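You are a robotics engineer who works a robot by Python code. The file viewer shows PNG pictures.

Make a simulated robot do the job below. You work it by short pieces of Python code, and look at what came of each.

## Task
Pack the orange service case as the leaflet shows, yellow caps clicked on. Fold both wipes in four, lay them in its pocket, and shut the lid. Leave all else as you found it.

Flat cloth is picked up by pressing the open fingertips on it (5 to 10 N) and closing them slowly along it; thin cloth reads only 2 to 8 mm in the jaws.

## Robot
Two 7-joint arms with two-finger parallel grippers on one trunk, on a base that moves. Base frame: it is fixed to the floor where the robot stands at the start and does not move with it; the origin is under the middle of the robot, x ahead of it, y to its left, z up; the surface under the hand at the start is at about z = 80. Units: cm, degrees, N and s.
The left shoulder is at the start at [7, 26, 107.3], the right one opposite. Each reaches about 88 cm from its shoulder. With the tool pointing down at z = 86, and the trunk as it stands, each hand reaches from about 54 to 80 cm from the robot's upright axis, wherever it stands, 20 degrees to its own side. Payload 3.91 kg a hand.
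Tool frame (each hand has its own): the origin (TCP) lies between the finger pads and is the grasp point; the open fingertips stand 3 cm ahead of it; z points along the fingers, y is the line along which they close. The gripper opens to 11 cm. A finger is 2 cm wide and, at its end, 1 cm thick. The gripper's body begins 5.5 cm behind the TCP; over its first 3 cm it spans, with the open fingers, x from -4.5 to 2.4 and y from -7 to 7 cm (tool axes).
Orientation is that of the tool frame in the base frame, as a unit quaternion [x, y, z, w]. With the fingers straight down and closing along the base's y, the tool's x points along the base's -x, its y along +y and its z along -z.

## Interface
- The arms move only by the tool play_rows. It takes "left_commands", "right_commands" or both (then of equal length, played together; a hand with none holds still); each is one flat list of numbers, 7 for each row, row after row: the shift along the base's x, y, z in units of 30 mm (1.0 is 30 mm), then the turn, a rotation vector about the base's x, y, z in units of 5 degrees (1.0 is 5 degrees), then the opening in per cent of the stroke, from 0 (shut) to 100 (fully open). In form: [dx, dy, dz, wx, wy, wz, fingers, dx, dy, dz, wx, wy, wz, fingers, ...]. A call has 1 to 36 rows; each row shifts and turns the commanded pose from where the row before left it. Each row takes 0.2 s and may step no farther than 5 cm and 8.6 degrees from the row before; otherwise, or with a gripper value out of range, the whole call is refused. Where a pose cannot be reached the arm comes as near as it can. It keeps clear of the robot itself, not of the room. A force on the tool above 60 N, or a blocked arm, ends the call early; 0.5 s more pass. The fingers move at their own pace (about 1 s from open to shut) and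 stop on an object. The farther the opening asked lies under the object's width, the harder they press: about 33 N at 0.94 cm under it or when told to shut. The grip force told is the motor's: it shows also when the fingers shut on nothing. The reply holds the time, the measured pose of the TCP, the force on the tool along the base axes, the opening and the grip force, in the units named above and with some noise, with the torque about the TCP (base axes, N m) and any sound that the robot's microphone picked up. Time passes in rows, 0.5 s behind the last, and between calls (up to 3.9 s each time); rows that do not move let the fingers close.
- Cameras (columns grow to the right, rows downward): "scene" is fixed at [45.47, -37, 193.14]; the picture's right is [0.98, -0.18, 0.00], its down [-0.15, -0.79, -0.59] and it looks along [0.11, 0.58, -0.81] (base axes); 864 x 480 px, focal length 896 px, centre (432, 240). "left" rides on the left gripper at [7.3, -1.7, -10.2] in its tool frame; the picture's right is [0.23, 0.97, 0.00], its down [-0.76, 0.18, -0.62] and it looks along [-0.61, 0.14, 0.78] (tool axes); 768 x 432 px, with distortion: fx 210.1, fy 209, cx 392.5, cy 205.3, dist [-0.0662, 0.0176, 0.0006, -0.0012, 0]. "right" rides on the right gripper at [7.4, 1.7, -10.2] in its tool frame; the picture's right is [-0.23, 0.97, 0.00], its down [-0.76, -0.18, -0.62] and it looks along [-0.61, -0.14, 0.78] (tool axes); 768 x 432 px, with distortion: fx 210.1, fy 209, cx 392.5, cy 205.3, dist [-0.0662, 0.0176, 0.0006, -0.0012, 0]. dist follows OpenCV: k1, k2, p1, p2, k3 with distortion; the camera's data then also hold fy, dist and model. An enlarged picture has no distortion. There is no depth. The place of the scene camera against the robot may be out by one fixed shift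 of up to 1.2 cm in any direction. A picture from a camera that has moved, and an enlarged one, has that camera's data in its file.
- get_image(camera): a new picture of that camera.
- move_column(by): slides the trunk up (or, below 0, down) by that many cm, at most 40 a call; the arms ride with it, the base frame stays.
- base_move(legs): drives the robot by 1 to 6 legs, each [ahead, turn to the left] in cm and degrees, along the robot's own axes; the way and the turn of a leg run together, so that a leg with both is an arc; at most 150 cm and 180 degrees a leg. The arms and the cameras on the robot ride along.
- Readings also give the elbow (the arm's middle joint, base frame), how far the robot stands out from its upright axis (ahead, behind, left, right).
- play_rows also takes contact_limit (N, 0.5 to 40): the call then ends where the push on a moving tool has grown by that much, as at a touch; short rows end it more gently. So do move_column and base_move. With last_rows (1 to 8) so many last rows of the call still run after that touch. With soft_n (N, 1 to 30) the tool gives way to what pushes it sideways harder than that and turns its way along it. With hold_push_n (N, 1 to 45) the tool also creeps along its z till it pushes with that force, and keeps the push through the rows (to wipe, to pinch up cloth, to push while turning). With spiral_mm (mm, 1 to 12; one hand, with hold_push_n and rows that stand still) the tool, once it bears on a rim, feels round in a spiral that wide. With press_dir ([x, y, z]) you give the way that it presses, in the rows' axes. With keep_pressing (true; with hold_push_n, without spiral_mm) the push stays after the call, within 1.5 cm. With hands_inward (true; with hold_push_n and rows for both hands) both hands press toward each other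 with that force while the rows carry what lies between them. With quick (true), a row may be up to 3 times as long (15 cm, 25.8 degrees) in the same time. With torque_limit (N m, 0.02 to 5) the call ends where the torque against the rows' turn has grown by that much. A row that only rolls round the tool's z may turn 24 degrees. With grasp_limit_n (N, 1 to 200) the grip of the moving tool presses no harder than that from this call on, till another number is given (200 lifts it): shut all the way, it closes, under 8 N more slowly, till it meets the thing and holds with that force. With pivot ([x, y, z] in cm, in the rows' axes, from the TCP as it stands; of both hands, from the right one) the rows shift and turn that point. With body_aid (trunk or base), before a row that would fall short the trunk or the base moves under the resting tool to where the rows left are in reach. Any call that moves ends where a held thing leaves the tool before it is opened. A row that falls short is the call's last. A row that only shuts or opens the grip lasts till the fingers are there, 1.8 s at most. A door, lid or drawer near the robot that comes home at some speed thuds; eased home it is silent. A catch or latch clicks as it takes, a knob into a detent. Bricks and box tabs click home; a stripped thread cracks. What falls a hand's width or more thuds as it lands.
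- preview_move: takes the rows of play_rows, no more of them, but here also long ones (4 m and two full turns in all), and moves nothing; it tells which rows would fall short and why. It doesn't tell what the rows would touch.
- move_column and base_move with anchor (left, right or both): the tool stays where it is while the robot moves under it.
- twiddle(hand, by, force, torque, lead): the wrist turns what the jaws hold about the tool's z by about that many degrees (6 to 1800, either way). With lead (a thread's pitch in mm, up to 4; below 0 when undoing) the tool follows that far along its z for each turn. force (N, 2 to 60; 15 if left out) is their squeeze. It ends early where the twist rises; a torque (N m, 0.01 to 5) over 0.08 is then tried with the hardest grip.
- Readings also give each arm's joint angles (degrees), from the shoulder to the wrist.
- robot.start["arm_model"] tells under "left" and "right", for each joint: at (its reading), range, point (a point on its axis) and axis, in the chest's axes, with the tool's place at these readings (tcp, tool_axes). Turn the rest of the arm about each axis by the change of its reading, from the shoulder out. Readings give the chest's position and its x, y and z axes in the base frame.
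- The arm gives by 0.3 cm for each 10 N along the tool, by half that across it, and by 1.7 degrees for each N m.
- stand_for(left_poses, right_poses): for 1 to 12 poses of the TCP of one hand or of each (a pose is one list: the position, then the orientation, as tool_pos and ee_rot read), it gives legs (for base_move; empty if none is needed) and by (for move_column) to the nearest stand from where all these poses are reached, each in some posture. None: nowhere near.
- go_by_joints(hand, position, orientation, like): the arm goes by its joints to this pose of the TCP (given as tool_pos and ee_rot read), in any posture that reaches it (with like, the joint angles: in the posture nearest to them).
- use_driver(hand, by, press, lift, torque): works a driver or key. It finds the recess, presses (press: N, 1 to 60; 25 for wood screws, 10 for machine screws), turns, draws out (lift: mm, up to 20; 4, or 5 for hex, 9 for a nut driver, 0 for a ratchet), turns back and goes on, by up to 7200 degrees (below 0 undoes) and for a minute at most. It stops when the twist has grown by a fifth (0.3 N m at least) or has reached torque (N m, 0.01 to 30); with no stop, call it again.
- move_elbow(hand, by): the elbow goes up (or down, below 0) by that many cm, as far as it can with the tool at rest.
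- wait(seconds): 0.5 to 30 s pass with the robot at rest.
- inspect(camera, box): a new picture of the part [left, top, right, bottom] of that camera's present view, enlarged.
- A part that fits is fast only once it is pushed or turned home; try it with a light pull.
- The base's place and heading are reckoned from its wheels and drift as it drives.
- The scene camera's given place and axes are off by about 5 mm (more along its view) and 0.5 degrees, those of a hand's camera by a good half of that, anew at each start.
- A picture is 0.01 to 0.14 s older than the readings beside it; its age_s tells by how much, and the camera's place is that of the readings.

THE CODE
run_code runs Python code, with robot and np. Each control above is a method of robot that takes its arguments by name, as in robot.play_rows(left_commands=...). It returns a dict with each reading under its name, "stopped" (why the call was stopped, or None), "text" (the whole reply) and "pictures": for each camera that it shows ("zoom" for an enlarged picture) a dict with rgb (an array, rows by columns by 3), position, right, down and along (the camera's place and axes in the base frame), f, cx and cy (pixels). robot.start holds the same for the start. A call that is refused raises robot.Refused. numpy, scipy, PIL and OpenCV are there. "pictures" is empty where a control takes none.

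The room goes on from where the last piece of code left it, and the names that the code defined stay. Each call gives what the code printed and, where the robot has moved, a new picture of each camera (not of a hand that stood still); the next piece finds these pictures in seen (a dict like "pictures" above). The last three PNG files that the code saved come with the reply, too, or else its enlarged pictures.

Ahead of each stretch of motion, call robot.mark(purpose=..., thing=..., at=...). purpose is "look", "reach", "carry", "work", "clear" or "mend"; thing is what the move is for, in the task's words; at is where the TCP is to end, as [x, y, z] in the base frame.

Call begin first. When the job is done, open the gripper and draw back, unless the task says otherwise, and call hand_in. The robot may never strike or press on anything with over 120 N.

Request:
begin()

```text
The code runs in /workdir/runs/start0.
clock: 0.0
left_tool_pos: [39.47, 49.54, 102.93]
left_ee_rot: [-0.002, 1.0, 0.0, 0.0]
left_wrist_force: [0.0, 0.0, 0.0]
left_moment: [0.0, 0.0, 0.0]
left_opening: 10.99
left_grasp_force: 0.1
left_joint angles: [-11.1, 131.9, 14.0, 111.7, -71.6, 37.2, 127.6]
left_elbow: [14.9, 53.7, 132.1]
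right_tool_pos: [45.64, 2.06, 103.47]
right_ee_rot: [0.0, 1.0, 0.0, 0.0]
right_wrist_force: [0.0, 0.0, 0.0]
right_moment: [0.0, 0.0, 0.0]
right_opening: 10.99
right_grasp_force: 0.0
right_joint angles: [148.5, -9.3, -132.0, 97.1, -28.2, 51.2, -156.4]
right_elbow: [28.1, -17.6, 137.8]
trunk travel left (down, up): [-58.3, 35.7]
robot x, y, heading: [0.02, 0.11, -0.3]
stands out: [51.0, 28.0, 62.0, 32.0]
chest position: [0.01, 0.03, 107.33]
chest axes: [[1.0, 0.0, -0.0001], [0.0, 1.0, -0.0003], [0.0001, 0.0003, 1.0]]
at 0 s; pictures: scene, right, left
```

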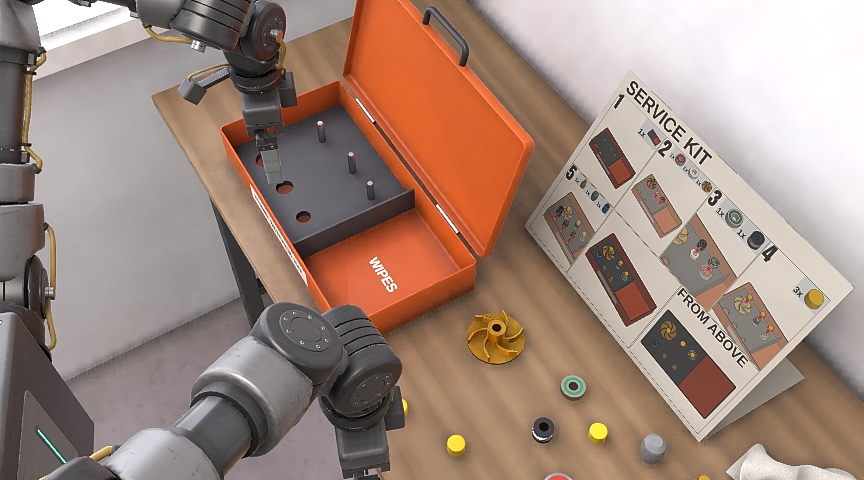

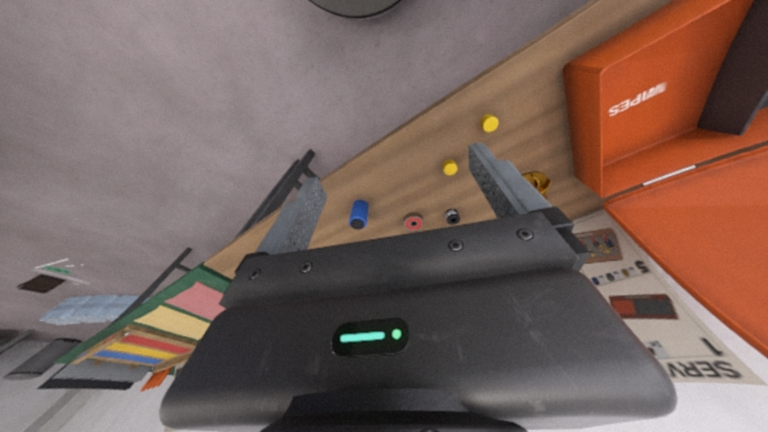

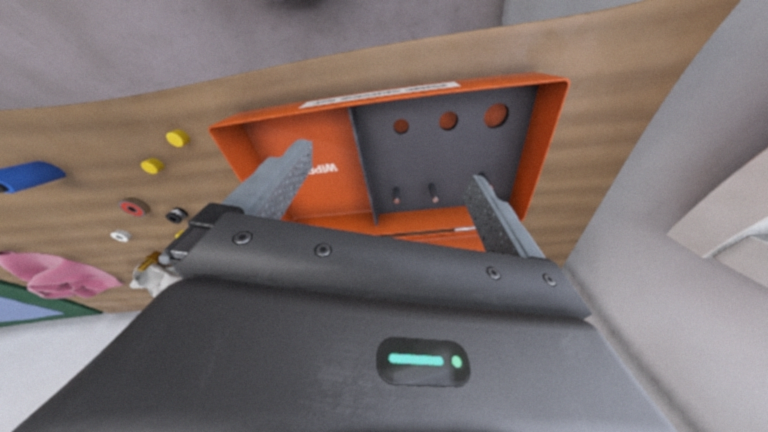

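```python
import os
print(os.getcwd(), os.listdir('.'))
print(robot.start.keys())
for k,v in robot.start['pictures'].items():
    print(k,{a:(b if a!='rgb' else b.shape) for a,b in v.items()})
print(robot.start['arm_model'])
from PIL import Image
def zoom(cam,box,name=None):
    r=robot.inspect(camera=cam,box=box)
    p=r['pictures']['zoom']
    if name: Image.fromarray(p['rgb']).save(name)
    return p
z=zoom('scene',[520,60,864,450],'z1.png'); print(z['rgb'].shape)
z=zoom('scene',[580,100,724,240],'z2.png')
z=zoom('scene',[660,180,830,380],'z3.png')
```

```text
/workdir/runs/start0 ['now.json', '.link', '.new', '.mark', '.shown', 'printed.txt', 'pics']
dict_keys(['stopped', 'text', 'clock', 'left_tool_pos', 'left_ee_rot', 'left_wrist_force', 'left_moment', 'left_opening', 'left_grasp_force', 'left_joint angles', 'left_elbow', 'right_tool_pos', 'right_ee_rot', 'right_wrist_force', 'right_moment', 'right_opening', 'right_grasp_force', 'right_joint angles', 'right_elbow', 'trunk travel left (down, up)', 'robot x, y, heading', 'stands out', 'chest position', 'chest axes', 'pictures', 'arm_model'])
scene {'position': array([ 45.47, -37.  , 193.14]), 'right': array([ 0.9829, -0.1843,  0.    ]), 'down': array([-0.1486, -0.7923, -0.5917]), 'along': array([ 0.109 ,  0.5816, -0.8062]), 'f': 895.7, 'cx': 432.0, 'cy': 240.0, 'age_s': 0.034, 'rgb': (480, 864, 3)}
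right {'position': array([ 38.33,   3.84, 113.66]), 'right': array([ 2.267e-01,  9.740e-01, -2.000e-04]), 'down': array([ 0.7624, -0.1774,  0.6222]), 'along': array([ 0.606 , -0.1412, -0.7828]), 'f': 210.1, 'cx': 392.5, 'cy': 205.3, 'fy': 209.0, 'dist': array([-0.0662,  0.0176,  0.0006, -0.0012,  0.    ]), 'model': 'radial', 'age_s': 0.047, 'rgb': (432, 768, 3)}
left {'position': array([ 32.23,  47.73, 113.21]), 'right': array([-0.2305,  0.9731,  0.0013]), 'down': array([0.7622, 0.1797, 0.6219]), 'along': array([ 0.6049,  0.1443, -0.7831]), 'f': 210.1, 'cx': 392.5, 'cy': 205.3, 'fy': 209.0, 'dist': array([-0.0662,  0.0176,  0.0006, -0.0012,  0.    ]), 'model': 'radial', 'age_s': 0.042, 'rgb': (432, 768, 3)}
{'left': {'at': [-11.14, 131.9, 14.02, 111.66, -71.64, 37.22, 127.57], 'range': [[-66.0, 170.0], [-23.0, 147.0], [-147.0, 147.0], [2.0, 144.0], [-84.0, 84.0], [-115.0, 115.0], [-172.0, 172.0]], 'point': [[6.99, 18.75, 0.01], [6.99, 25.99, 0.01], [8.45, 34.44, 7.45], [14.93, 53.65, 24.78], [36.6, 45.74, 20.82], [39.45, 49.47, 14.65], [39.45, 49.48, 9.15]], 'axis': [[0.0, -1.0, -0.0003], [0.9812, 0.0, -0.1931], [-0.1289, -0.7442, -0.6554], [0.0983, 0.6481, -0.7552], [-0.4841, -0.6319, -0.6053], [-0.7943, 0.6076, 0.001], [0.0004, -0.001, 1.0]], 'slides': [False, False, False, False, False, False, False], 'tcp': [39.44, 49.49, -4.35], 'tool_axes': [[-1.0, -0.0028, 0.0004], [-0.0028, 1.0, 0.001], [-0.0004, 0.001, -1.0]]}, 'right': {'at': [148.46, -9.34, -131.97, 97.06, -28.2, 51.16, -156.37], 'range': [[-66.0, 170.0], [-23.0, 147.0], [-147.0, 147.0], [2.0, 144.0], [-84.0, 84.0], [-115.0, 115.0], [-172.0, 172.0]], 'point': [[6.99, -18.81, 0.0], [6.99, -26.04, 0.0], [12.84, -24.2, 9.55], [28.08, -17.64, 30.43], [40.07, -0.42, 20.03], [45.6, 2.0, 15.17], [45.61, 2.0, 9.67]],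 'axis': [[0.0, -1.0, -0.0003], [0.8524, 0.0001, -0.5229], [0.516, 0.162, 0.8411], [-0.6904, 0.6599, 0.2964], [0.5744, 0.251, 0.7792], [-0.4007, 0.9162, 0.0003], [0.0003, 0.0004, -1.0]], 'slides': [False, False, False, False, False, False, False], 'tcp': [45.61, 2.01, -3.83], 'tool_axes': [[-1.0, 0.0002, -0.0003], [0.0002, 1.0, 0.0004], [0.0003, 0.0004, -1.0]]}}
(480, 864, 3)
at 0 s; pictures: z1.png, z2.png, z3.png
```

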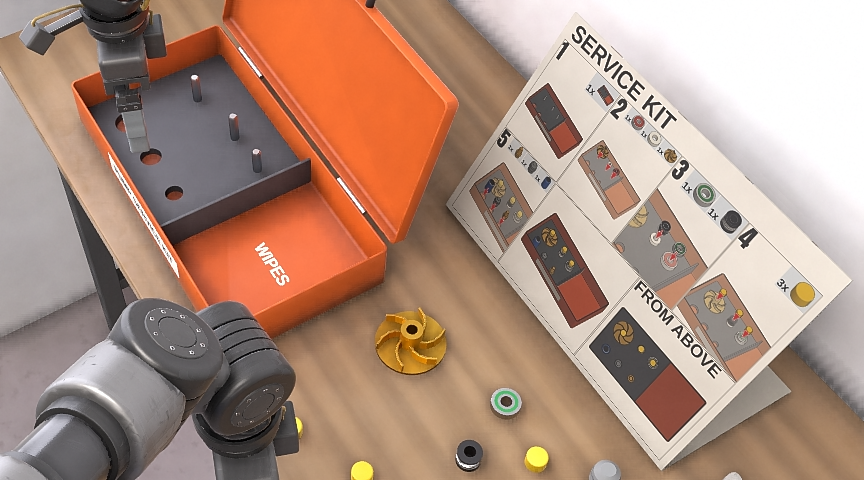

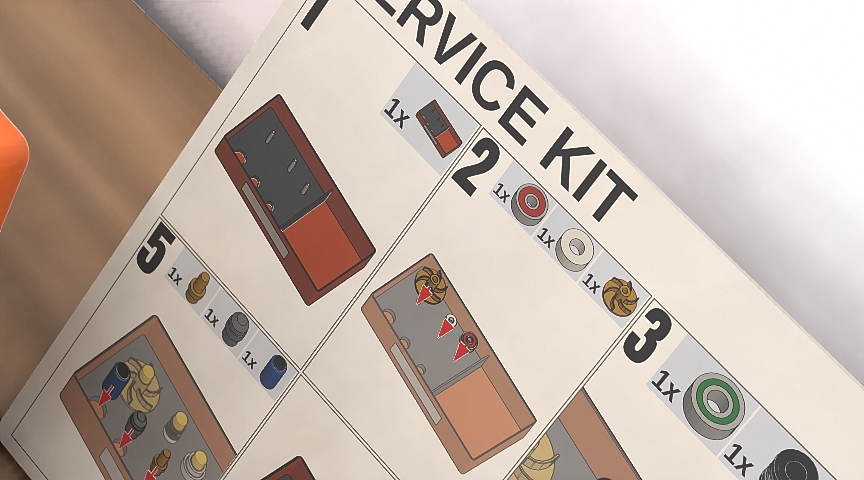

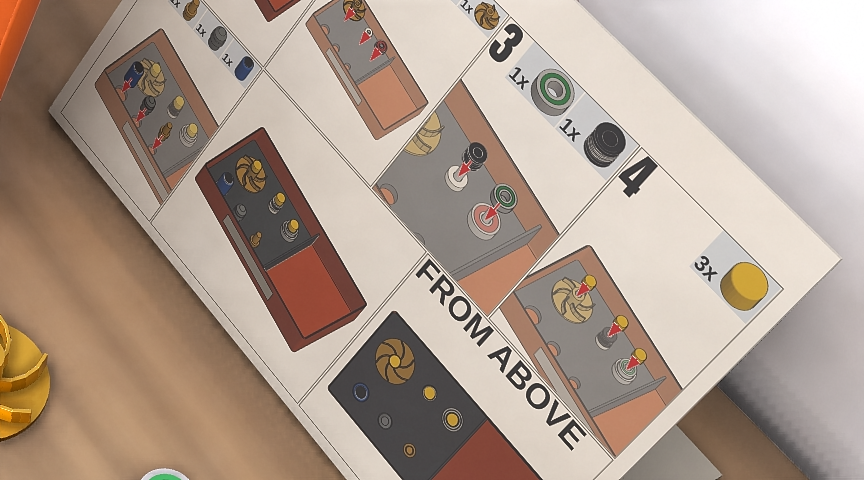

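```python
z=zoom('scene',[620,150,728,230],'z1.png')
z=zoom('scene',[660,190,790,310],'z2.png')
z=zoom('scene',[530,160,640,270],'z3.png')
```

```text
at 0 s; pictures: z1.png, z2.png, z3.png
```

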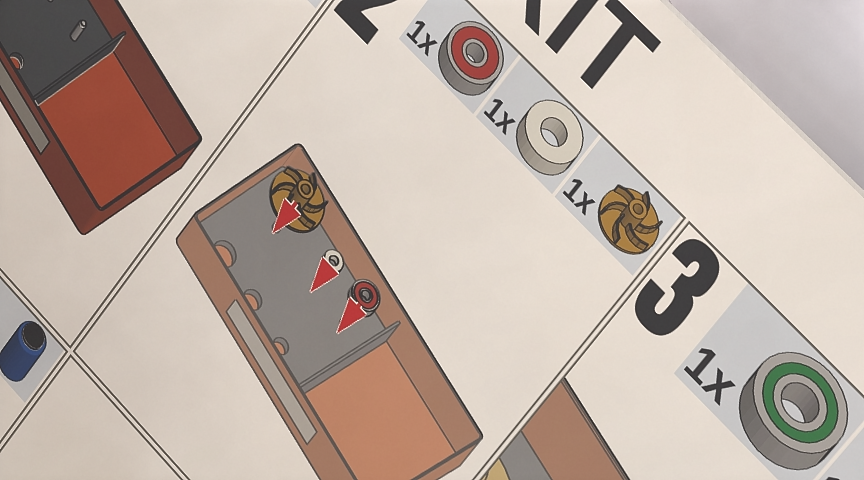

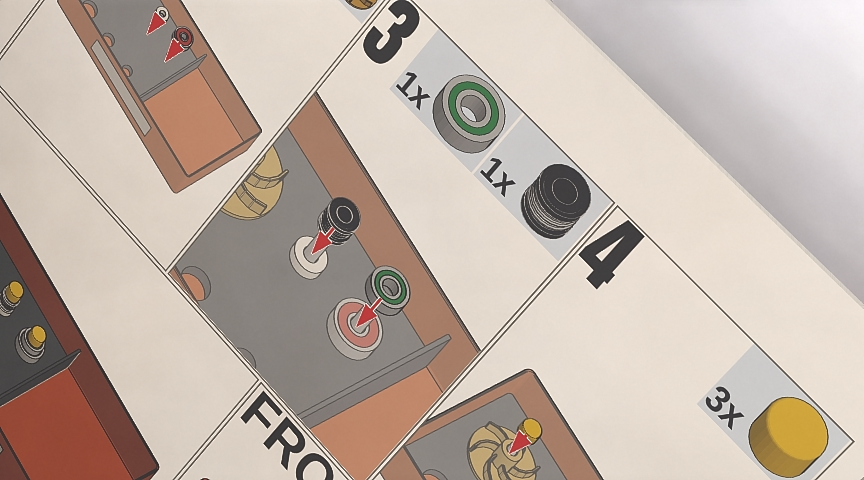

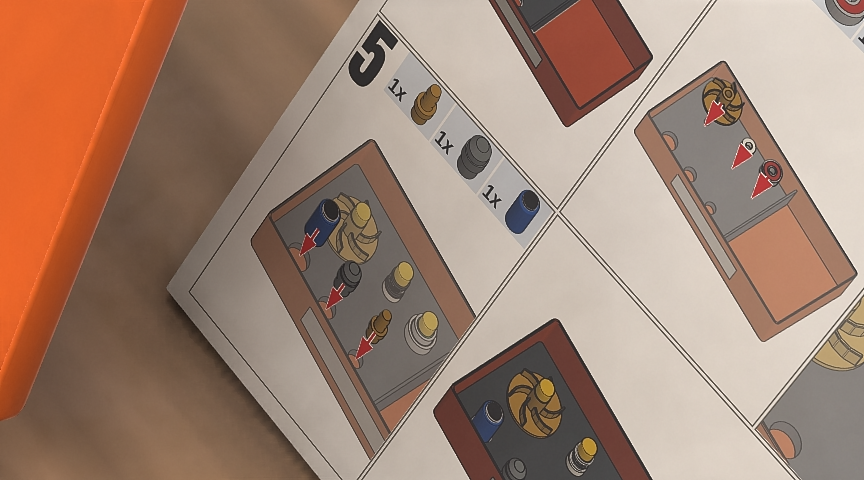

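```python
z=zoom('scene',[700,270,830,380],'z1.png')
z=zoom('scene',[630,290,760,430],'z2.png')
z=zoom('scene',[570,225,680,330],'z3.png')
```

```text
at 0 s; pictures: z1.png, z2.png, z3.png
```

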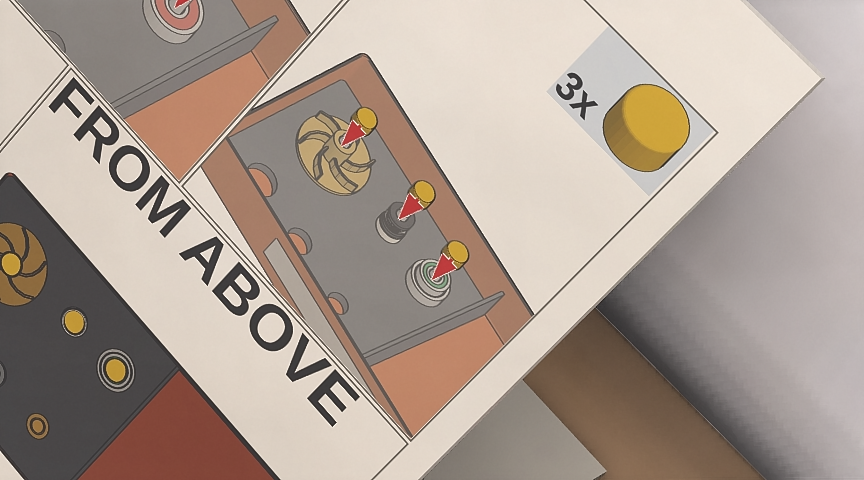

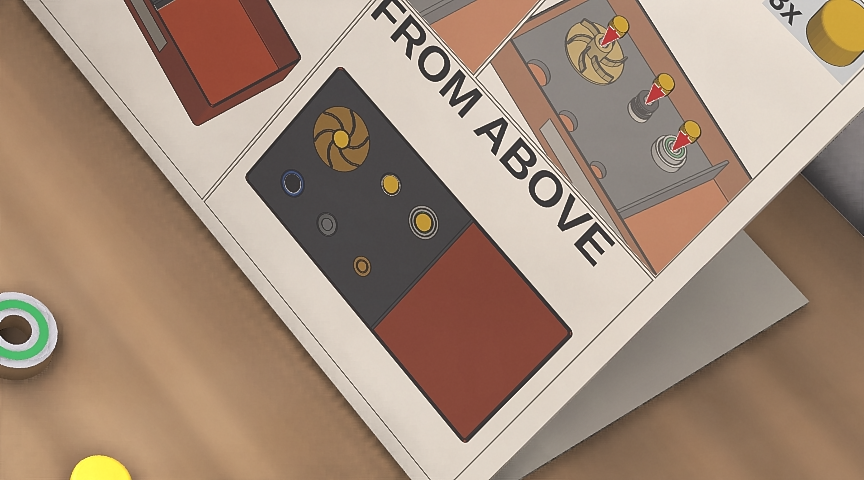

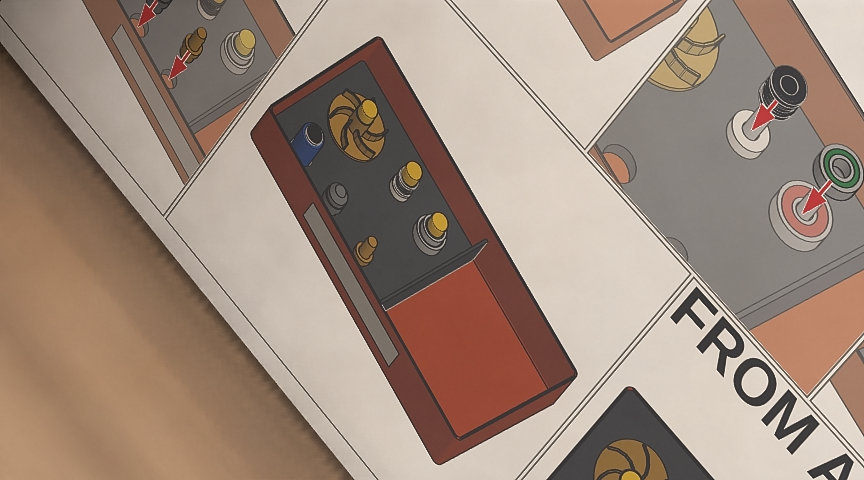

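```python
z=zoom('scene',[210,70,490,330],'z1.png')
z=zoom('scene',[390,300,720,480],'z2.png')
z=zoom('left',[0,100,260,330],'z3.png')
```

```text
at 0 s; pictures: z1.png, z2.png, z3.png
```

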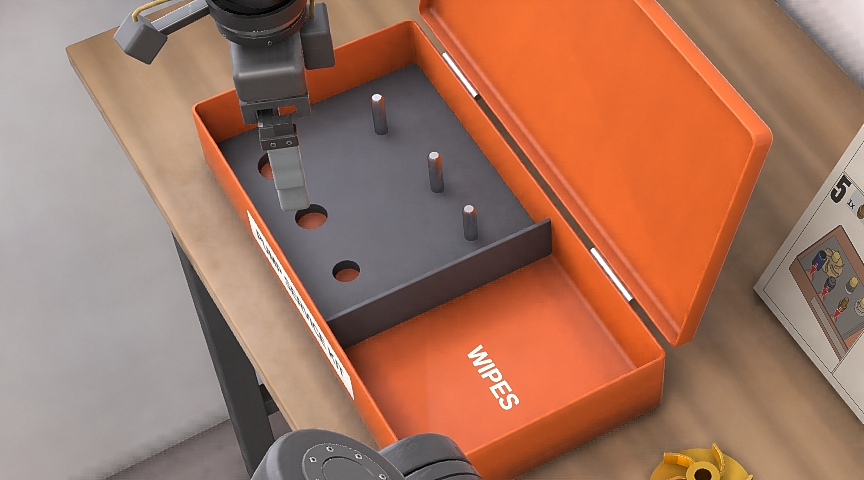

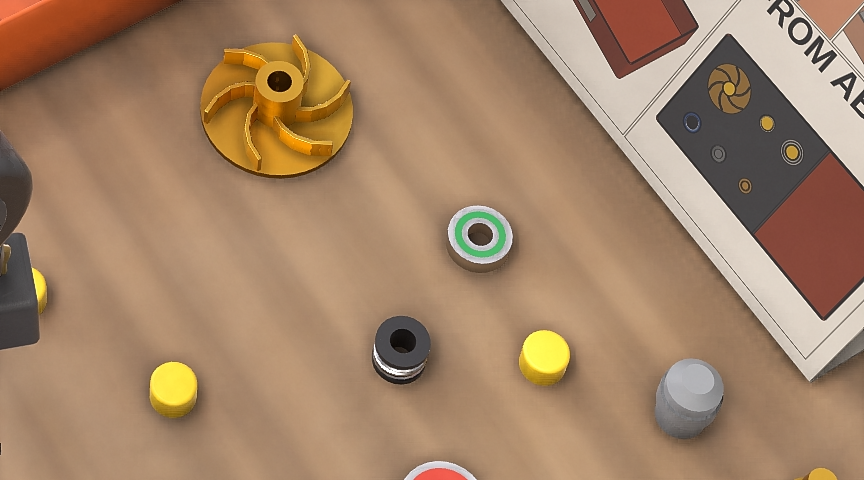

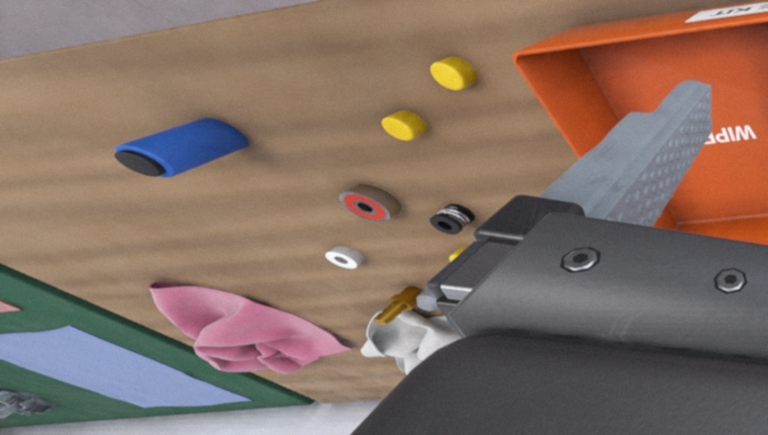

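```python
z=zoom('right',[0,230,260,420],'z1.png'); print({a:b for a,b in z.items() if a!='rgb'})
z=zoom('right',[320,100,600,260],'z2.png')
z=zoom('left',[0,220,190,340],'z3.png')
```

```text
{'position': array([ 38.33,   3.84, 113.66]), 'right': array([ 2.267e-01,  9.740e-01, -2.000e-04]), 'down': array([ 0.7624, -0.1774,  0.6222]), 'along': array([ 0.606 , -0.1412, -0.7828]), 'f': 447.4, 'cx': 948.8, 'cy': -52.4, 'age_s': 0.047}
at 0 s; pictures: z1.png, z2.png, z3.png
```

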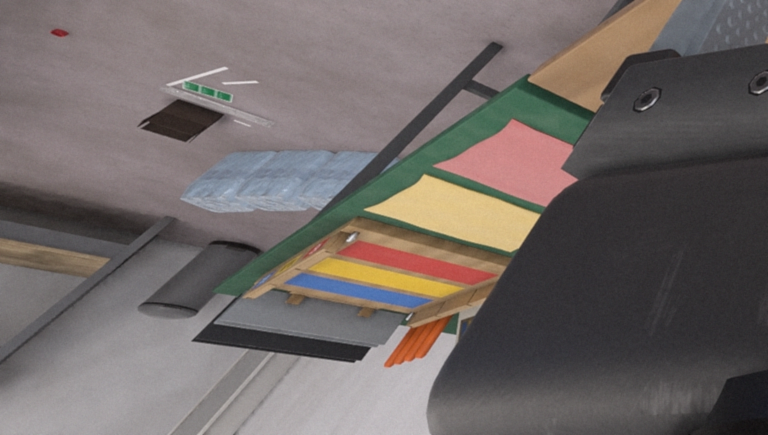

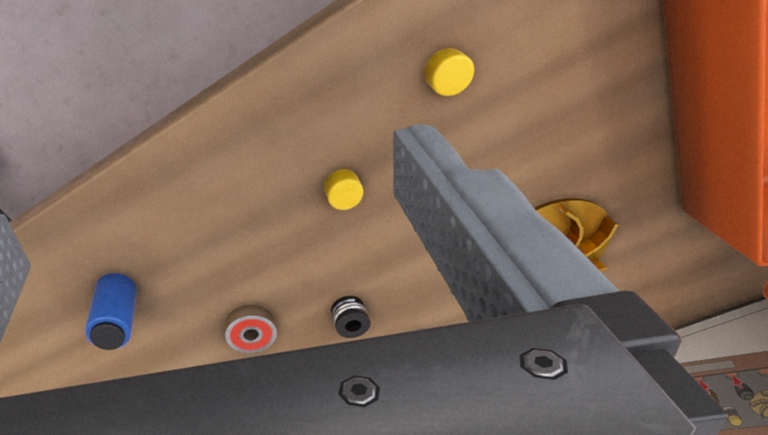

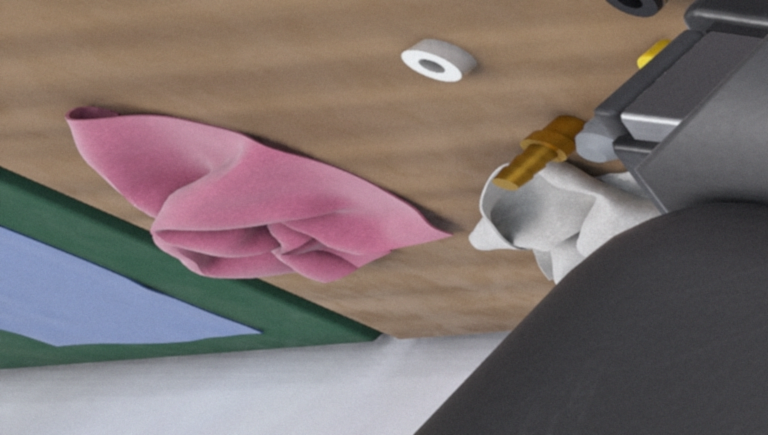

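```python
z=zoom('scene',[660,400,864,480],'z1.png')
z=zoom('left',[190,60,600,260],'z2.png')
z=zoom('scene',[330,0,560,270],'z3.png')
```

```text
at 0 s; pictures: z1.png, z2.png, z3.png
```

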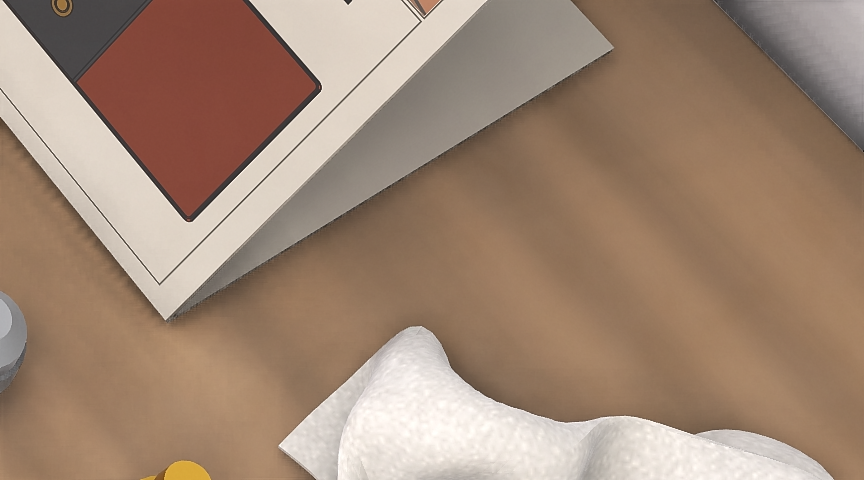

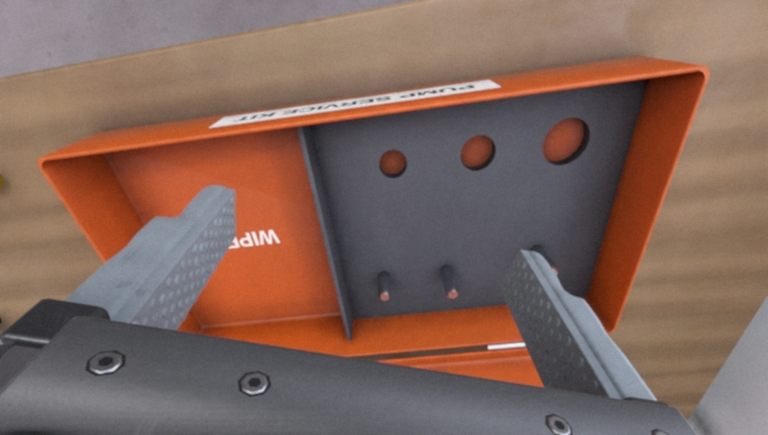

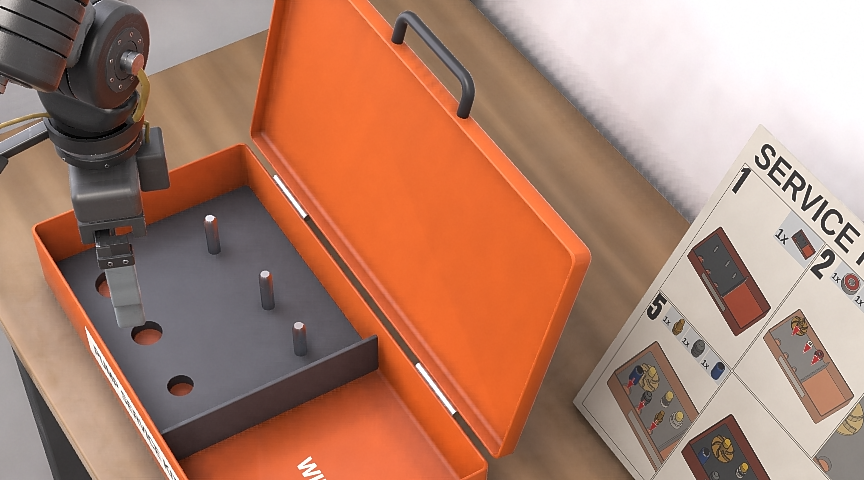

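```python
import cv2
from scipy.spatial.transform import Rotation as R
np.set_printoptions(precision=2,suppress=True,linewidth=160)
def ray(p,u,v):
    if 'dist' in p and p.get('dist') is not None:
        K=np.array([[p['f'],0,p['cx']],[0,p.get('fy',p['f']),p['cy']],[0,0,1.]])
        x,y=cv2.undistortPointsIter(np.array([[[u,v]]],float),K,np.array(p['dist']),None,None,(3,200,1e-9))[0,0]
    else:
        x=(u-p['cx'])/p['f']; y=(v-p['cy'])/p.get('fy',p['f'])
    d=x*np.array(p['right'])+y*np.array(p['down'])+np.array(p['along'])
    return np.array(p['position'],float),d/np.linalg.norm(d)
def hit(p,u,v,z=80.):
    o,d=ray(p,u,v); return o+d*(z-o[2])/d[2]
def proj(p,X):
    X=np.atleast_2d(np.array(X,float))-p['position']
    c=np.stack([X@p['right'],X@p['down'],X@p['along']],1)
    x=c[:,0]/c[:,2]; y=c[:,1]/c[:,2]
    if 'dist' in p and p.get('dist') is not None:
        k1,k2,p1,p2,k3=p['dist']; r2=x*x+y*y
        s=1+k1*r2+k2*r2**2+k3*r2**3
        x,y=x*s+2*p1*x*y+p2*(r2+2*x*x), y*s+p1*(r2+2*y*y)+2*p2*x*y
    return np.stack([p['cx']+p['f']*x,p['cy']+p.get('fy',p['f'])*y],1).squeeze()
def tri(*obs):
    A=np.zeros((3,3));b=np.zeros(3);rs=[]
    for p,u,v in obs:
        o,d=ray(p,u,v);M=np.eye(3)-np.outer(d,d);A+=M;b+=M@o;rs.append((o,M))
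    X=np.linalg.solve(A,b)
    return X,[float(np.linalg.norm(M@(X-o))) for o,M in rs]
P0=robot.start['pictures']; S=P0['scene'];L=P0['left'];Rr=P0['right']
print('cap1',tri((S,456,442),(L,176,138),(Rr,450,167)), tri((S,456,442),(L,151,165),(Rr,450,167)))
print('seal',tri((S,543,425),(L,176,216),(Rr,452,217)))
for n,(u,v) in dict(tl=(152,95),t2=(222,215),imp=(497,340),green=(573,386),cap=(597,433),grey=(652,450),lf1=(526,228),lf2=(699,441),lf3=(803,378),tb=(864,400),white=(728,472)).items(): print(n,hit(S,u,v))
for n,(u,v) in dict(blue=(58,175),red=(135,207),white=(121,236),pk1=(2,256),pk2=(122,284),wh=(131,286),gr1=(0,282),gr2=(101,313),bl=(58,311),edge=(0,110),edge2=(500,32)).items(): print(n,hit(L,u,v))
for n,(u,v) in dict(blue=(360,207),red=(413,221),g0=(203,264),g1=(57,360),pk1=(196,283),pk2=(166,301),y1=(160,304),y2=(132,320),y3=(198,338),e=(560,25)).items(): print(n,hit(Rr,u,v))
```

```text
cap1 (array([57.32, 11.03, 77.06]), [1.2475215259674768, 3.000356598907661, 2.3294885552482616]) (array([57.57, 10.02, 81.31]), [0.32337181625631073, 0.14935861601917122, 0.4195699714528759])
seal (array([69.45,  9.9 , 81.64]), [0.508222939188201, 0.30074659344569343, 0.7232764869433356])
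tl [17.73 85.23 80.  ]
t2 [28.66 55.69 80.  ]
imp [66.71 25.23 80.  ]
green [75.49 16.08 80.  ]
cap [76.74  8.67 80.  ]
grey [83.26  4.98 80.  ]
lf1 [75.82 44.19 80.  ]
lf2 [89.89  5.04 80.  ]
lf3 [107.66  11.31  80.  ]
tb [114.52   6.57  80.  ]
white [92.09  0.2  80.  ]
blue [65.08 -8.85 80.  ]
red [70.98  0.09 80.  ]
white [82.33 -8.29 80.  ]
pk1 [ 96.09 -37.63  80.  ]
pk2 [107.87 -21.02  80.  ]
wh [108.65 -19.03  80.  ]
gr1 [110.51 -48.09  80.  ]
gr2 [132.78 -39.85  80.  ]
bl [132.07 -50.82  80.  ]
edge [53.49 -6.65 80.  ]
edge2 [27.53 60.59 80.  ]
blue [63.31 -8.86 80.  ]
red [69.68  1.12 80.  ]
g0 [ 72.89 -58.56  80.  ]
g1 [ 126.18 -197.89   80.  ]
pk1 [ 80.79 -68.94  80.  ]
pk2 [ 88.47 -89.81  80.  ]
y1 [ 89.85 -94.11  80.  ]
y2 [  98.41 -117.99   80.  ]
y3 [ 120.94 -107.99   80.  ]
e [40.72 25.02 80.  ]
at 0 s; pictures: none, as the robot has not moved
```

```python
z=zoom('right',[115,265,243,345],'z1.png')
z=zoom('left',[0,245,128,335],'z2.png')
z=zoom('left',[90,230,218,310],'z3.png')
```

```text
at 0 s; pictures: z1.png, z2.png, z3.png
```

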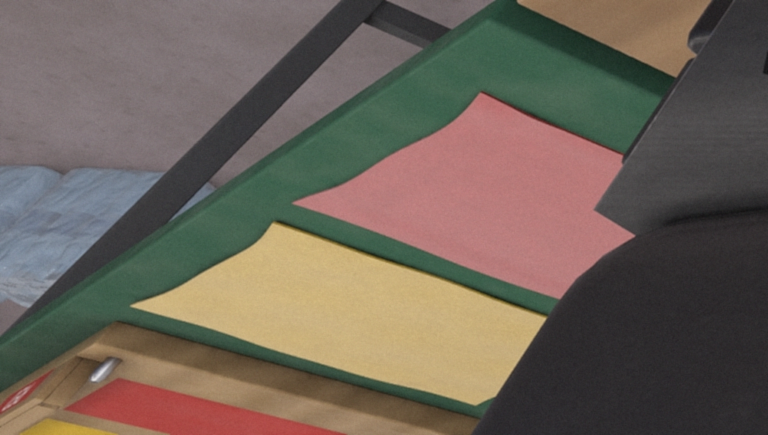

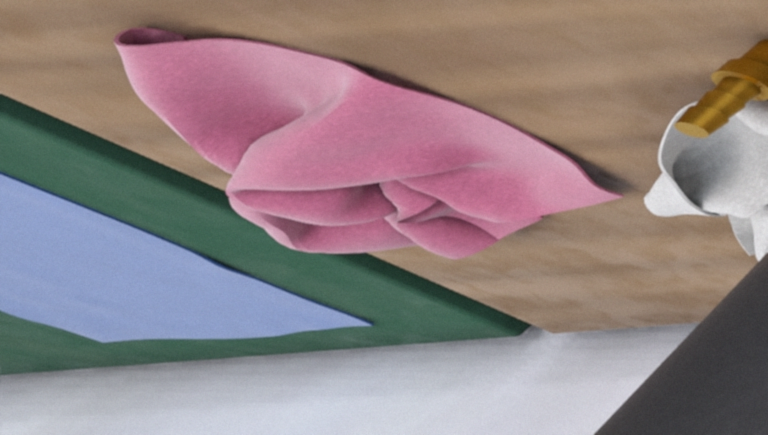

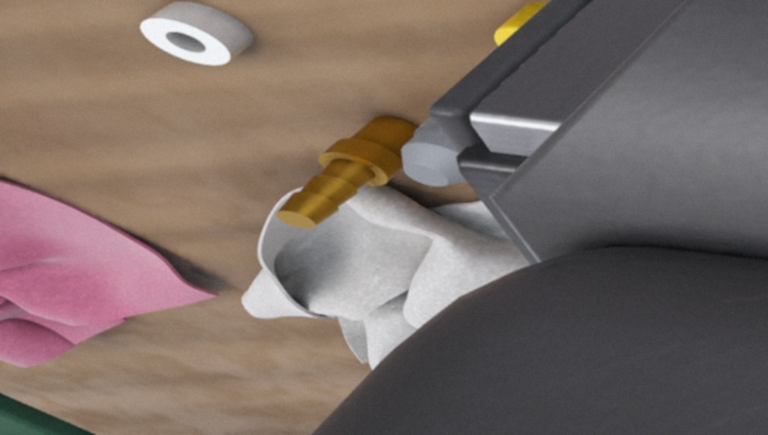

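```python
Z={}
Z['s_pins']=zoom('scene',[290,110,410,210],'z1.png')
Z['l_pins']=zoom('left',[380,95,530,215],'z2.png')
Z['s_holes']=zoom('scene',[230,140,350,235],'z3.png')
for k in Z: print(k,Z[k]['f'],Z[k]['cx'],Z[k]['cy'])
```

```text
s_pins 4299.3 825.6 624.0
l_pins 725.7 157.3 400.5
s_holes 4525.6 1149.5 505.3
at 0 s; pictures: z1.png, z2.png, z3.png
```

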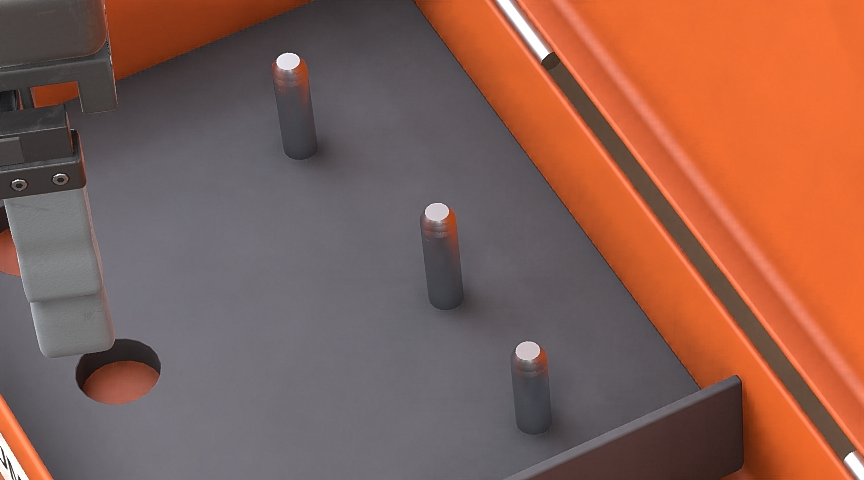

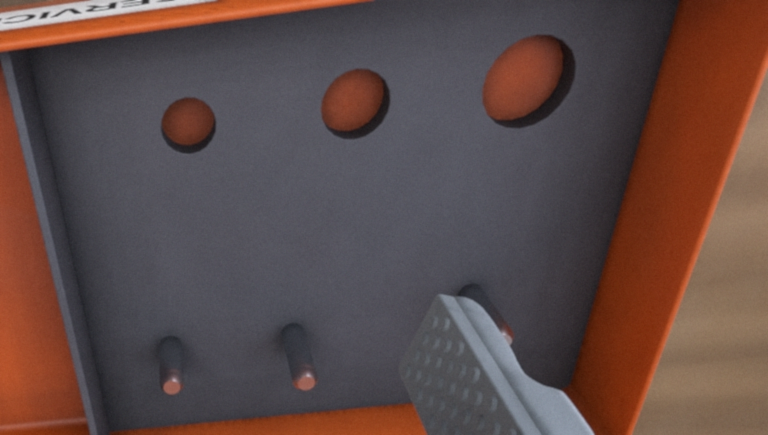

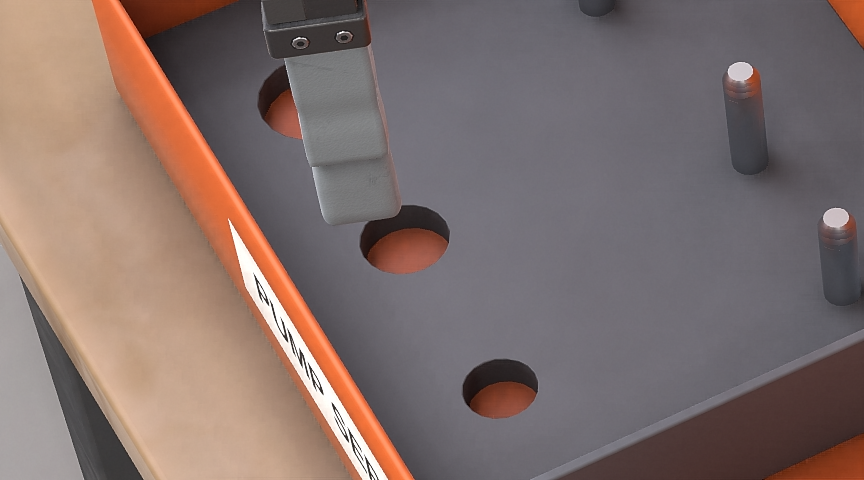

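```python
sp,lp,sh=Z['s_pins'],Z['l_pins'],Z['s_holes']
print('pin3 top',tri((sp,527.5,350.5),(lp,172,386)))
print('pin2 top',tri((sp,436.5,212),(lp,305,381.5)))
print('pin1 top',tri((sp,288,61),(lp,506,338)))
print('hole3',tri((sh,500.5,388.5),(lp,189,125)))
print('hole2',tri((sh,405,239.5),(lp,356,103.5)))
for z in (81.5,82,82.5):
  print(z,'pinbase',hit(sp,534,418,z),hit(sp,446,294,z),hit(sp,301,145,z))
  print(z,'holes L',hit(lp,189,125,z),hit(lp,356,103.5,z),hit(lp,529,81,z))
print('corner FL',tri((S,221,128),(L,569,80)))
for n,(u,v) in dict(FL=(221,128),BL=(339,81),BR=(476,260),div=(415,190),div2=(293,245)).items(): print(n,hit(S,u,v,86.5),hit(S,u,v,87.5))
print(hit(L,210,127,87),hit(L,569,80,87))
Z['s_imp']=zoom('scene',[440,300,584,380],'z1.png')
Z['s_p']=zoom('scene',[520,370,690,470],'z2.png')
Z['r_p']=zoom('right',[340,150,470,235],'z3.png')
```

```text
pin3 top (array([52.53, 53.28, 85.56]), [0.030868566473046644, 0.03086856647305774])
pin2 top (array([50.36, 59.11, 86.3 ]), [0.00448685329080491, 0.004486853290821891])
pin1 top (array([46.28, 67.29, 85.83]), [0.023073271626000928, 0.023073271625977207])
hole3 (array([41.55, 51.34, 81.99]), [0.03852624624783108, 0.03852624624783007])
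hole2 (array([39.14, 57.87, 81.99]), [0.00749549146293555, 0.007495491462934374])
81.5 pinbase [52.57 53.72 81.5 ] [50.4  59.66 81.5 ] [46.32 67.41 81.5 ]
81.5 holes L [41.73 51.42 81.5 ] [39.26 58.04 81.5 ] [36.77 64.65 81.5 ]
82 pinbase [52.54 53.31 82.  ] [50.38 59.23 82.  ] [46.31 66.95 82.  ]
82 holes L [41.58 51.36 82.  ] [39.15 57.88 82.  ] [36.7  64.38 82.  ]
82.5 pinbase [52.5 52.9 82.5] [50.36 58.79 82.5 ] [46.31 66.48 82.5 ]
82.5 holes L [41.43 51.3  82.5 ] [39.04 57.71 82.5 ] [36.63 64.12 82.5 ]
corner FL (array([30.44, 67.15, 87.79]), [0.07427981231300784, 0.07427981231300189])
FL [30.33 68.46 86.5 ] [30.47 67.47 87.5 ]
BL [50.54 75.76 86.5 ] [50.49 74.7  87.5 ]
BR [65.51 35.21 86.5 ] [65.32 34.53 87.5 ]
div [59.08 49.8  86.5 ] [58.95 48.99 87.5 ]
div2 [39.63 42.8  86.5 ] [39.68 42.05 87.5 ]
[45.34 27.06 87.  ] [30.32 67.72 87.  ]
at 0 s; pictures: z1.png, z2.png, z3.png
```

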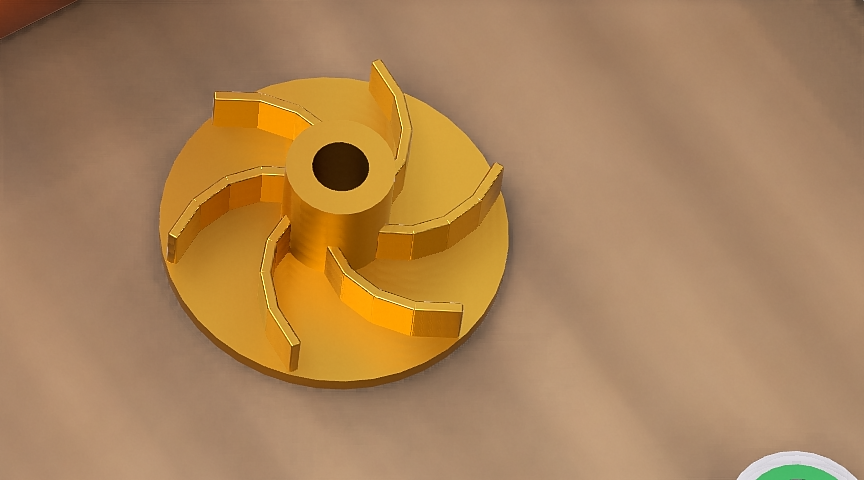

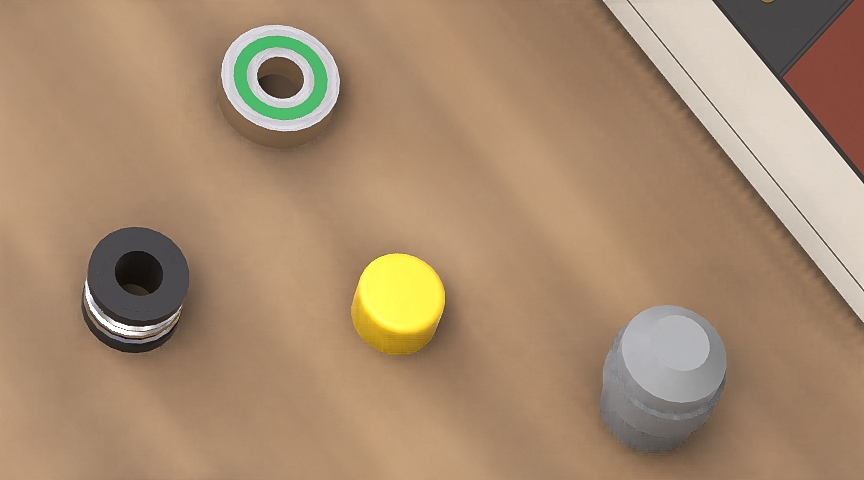

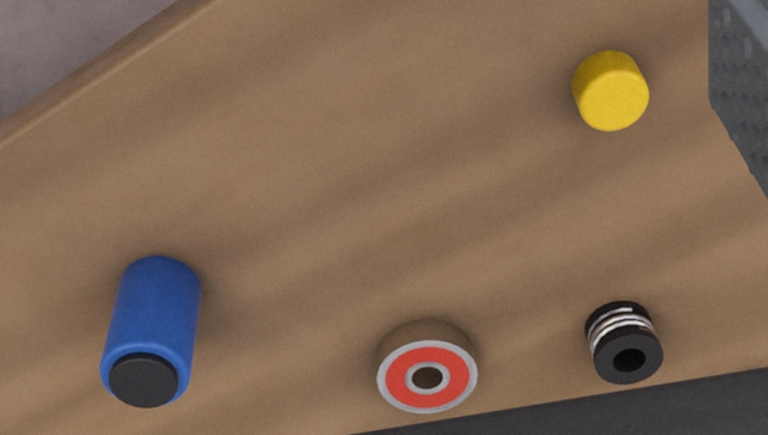

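```python
AM=robot.start['arm_model']
def fk(hand,q,allp=False):
    m=AM[hand]; Rm=np.eye(3); t=np.zeros(3); pts=[];axs=[]
    for i in range(7):
        p=Rm@np.array(m['point'][i])+t; ax=Rm@np.array(m['axis'][i]); ax/=np.linalg.norm(ax)
        pts.append(p);axs.append(ax)
        Q=R.from_rotvec(ax*np.radians(q[i]-m['at'][i])).as_matrix()
        Rm=Q@Rm; t=Q@(t-p)+p
    tcp=Rm@np.array(m['tcp'])+t; T=Rm@np.array(m['tool_axes']).T
    return (tcp,T,np.array(pts),np.array(axs)) if allp else (tcp,T)
def ik(hand,pos,Rt,q0,it=60):
    lo,hi=np.array(AM[hand]['range']).T; q=np.array(q0,float)
    for k in range(it):
        p,T,pts,axs=fk(hand,q,True)
        e=np.r_[pos-p,R.from_matrix(Rt@T.T).as_rotvec()*20]
        J=np.vstack([np.cross(axs,p-pts).T,axs.T*20])
        Jp=J.T@np.linalg.inv(J@J.T+2*np.eye(6))
        mid=(lo+hi)/2; h=(hi-lo)/2; g=-((q-mid)/h)**5*0.15*(k<it-12)
        dq=Jp@e+(np.eye(7)-np.linalg.pinv(J)@J)@g
        dq=dq*min(1,0.4/np.abs(dq).max())
        q=np.clip(q+np.degrees(dq),lo,hi)
    p,T=fk(hand,q); err=np.linalg.norm(np.r_[pos-p,R.from_matrix(Rt@T.T).as_rotvec()*20])
    return q,err,np.minimum(q-lo,hi-q).min()
def Rdown(yaw): return R.from_euler('z',yaw,degrees=True).as_matrix()@np.diag([-1.,1,-1])
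def Qd(yaw): return list(R.from_matrix(Rdown(yaw)).as_quat())
for h in ('left','right'):
    _,_,pts,_=fk(h,AM[h]['at'],True); print(np.linalg.norm(np.diff(pts,axis=0),axis=1))
si,s_p,r_p=Z['s_imp'],Z['s_p'],Z['r_p']
print('seal top',tri((s_p,138,273),(r_p,629,359)))
print('cap a',tri((S,456,441),(r_p,613,100)))
for z in (80,80.5,81): print(z,'imp disc',hit(si,335,229,z),'hub',hit(si,341,167,z+2.5))
print('red',hit(r_p,427,377,81.5),'blue',hit(r_p,143,380,86.3),hit(r_p,163,285,80.3))
zl=zoom('left',[90,170,218,290],'z1.png'); Z['l_p']=zl
zs=zoom('scene',[660,440,732,480],'z2.png'); Z['s_br']=zs
print('lid',tri((S,534,143),(Rr,767,340)))
for z in (106,107,108,109): print(z,hit(S,534,143,z))
```

```text
[ 7.24 11.35 26.67 23.41  7.75  5.5 ]
[ 7.23 11.35 26.67 23.42  7.75  5.5 ]
seal top (array([69.3 ,  9.64, 82.35]), [0.22146769375567685, 0.22146769375567496])
cap a (array([57.36,  9.75, 82.36]), [0.3046211985199792, 0.30462119851998537])
80 imp disc [66.61 25.56 80.  ] hub [66.67 25.8  82.5 ]
80.5 imp disc [66.52 25.28 80.5 ] hub [66.57 25.52 83.  ]
81 imp disc [66.42 25.01 81.  ] hub [66.48 25.24 83.5 ]
red [69.11  1.3  81.5 ] blue [62.36 -8.22 86.3 ] [62.79 -8.34 80.3 ]
lid (array([ 73.83,  39.57, 104.82]), [0.33967234004817104, 0.3396723400481804])
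106 [ 73.3  38.9 106. ]
107 [ 72.98  38.03 107.  ]
108 [ 72.66  37.16 108.  ]
109 [ 72.34  36.29 109.  ]
at 0 s; pictures: z1.png, z2.png
```

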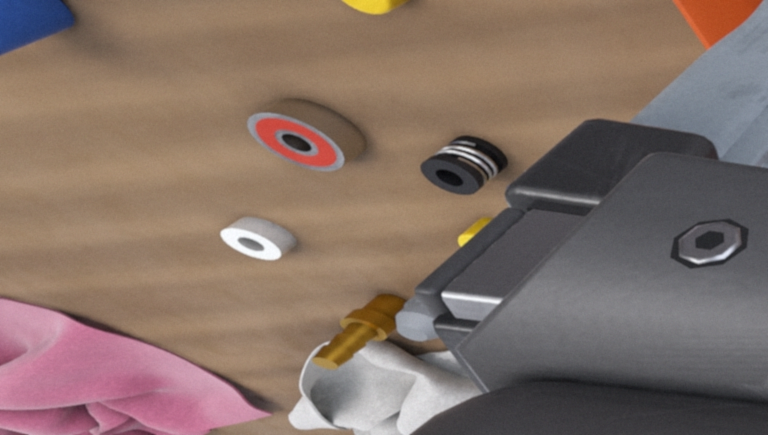

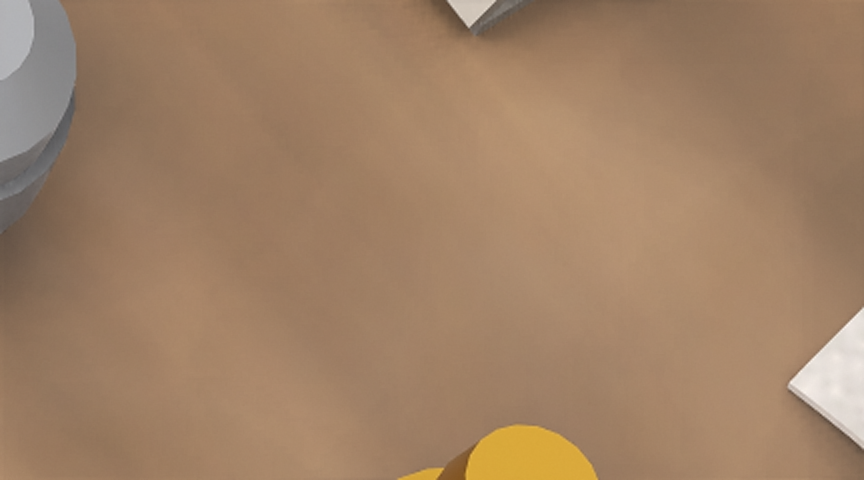

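```python
print('brass top',tri((zs,531,485),(zl,324,361)))
print('white',hit(zl,251,245,81.2),'red',hit(zl,296,143,81.5),'seal',hit(zl,450,179,82.5))
print('grey',hit(s_p,681,343,85),hit(s_p,650,410,80.3),'green',hit(s_p,281,78,81.4),'capc',hit(s_p,402,293,82.3))
zr=zoom('right',[450,95,530,150]); 
print('cap b',hit(Rr,491,124,82.3),hit(L,175,139,82.3))
parts=dict(red=(69.1,1.3),white=(79.5,-5.3),imp=(66.6,25.4),green=(75.2,15.5),seal=(69.3,9.7),capa=(57.4,9.8),capb=(51.8,16.5),capc=(76.2,7.8),grey=(82.8,3.8),brass=(87.5,-2.5),blue=(62.5,-8.3))
targs=dict(p3=(52.5,53.3),p2=(50.4,59.1),p1=(46.3,67.2),h3=(41.55,51.35),h2=(39.15,57.9),h1=(36.7,64.4))
TH=np.radians(20); Ea=np.array([np.cos(TH),np.sin(TH)]); Eb=np.array([-np.sin(TH),np.cos(TH)])
def ab(p): return np.array([np.dot(p[:2],Ea),np.dot(p[:2],Eb)])
def xy(a,b): return a*Ea+b*Eb
for k,v in {**parts,**targs}.items(): print(k,ab(np.array(v)))
poses=[[*parts[k],84]+Qd(20) for k in ('white','brass','blue','capb','red')]+[[*targs[k],z]+Qd(20) for k in ('p1','h1','p3') for z in (86,96)]
for h in ('left','right'):
    try: print(h,robot.stand_for(**{h+'_poses':poses})['text'])
    except Exception as e: print(e)
```

```text
brass top (array([86.76, -1.9 , 85.34]), [0.21980774180092214, 0.21980774180092277])
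white [81.25 -6.92 81.2 ] red [70.14  1.28 81.5 ] seal [70.05  9.9  82.5 ]
grey [82.58  4.12 85.  ] [82.7   4.17 80.3 ] green [75.18 15.37 81.4 ] capc [76.41  7.97 82.3 ]
cap b [50.82 15.95 82.3 ] [50.91 17.25 82.3 ]
red [ 65.38 -22.41]
white [ 72.89 -32.17]
imp [71.27  1.09]
green [ 75.97 -11.15]
seal [ 68.44 -14.59]
capa [ 57.29 -10.42]
capb [54.32 -2.21]
capc [ 74.27 -18.73]
grey [ 79.11 -24.75]
brass [ 81.37 -32.28]
blue [ 55.89 -29.18]
p3 [67.56 32.13]
p2 [67.57 38.3 ]
p1 [66.49 47.31]
h3 [56.61 34.04]
h2 [56.59 41.02]
h1 [56.51 47.96]
left legs: [[37.5, 0.0], [0.0, -15.0]]
by: 30.0
right legs: [[0.0, 68.2], [40.39, 0.0], [0.0, -38.2]]
by: 20.0
at 0 s; pictures: scene, 031_zoom.png
```

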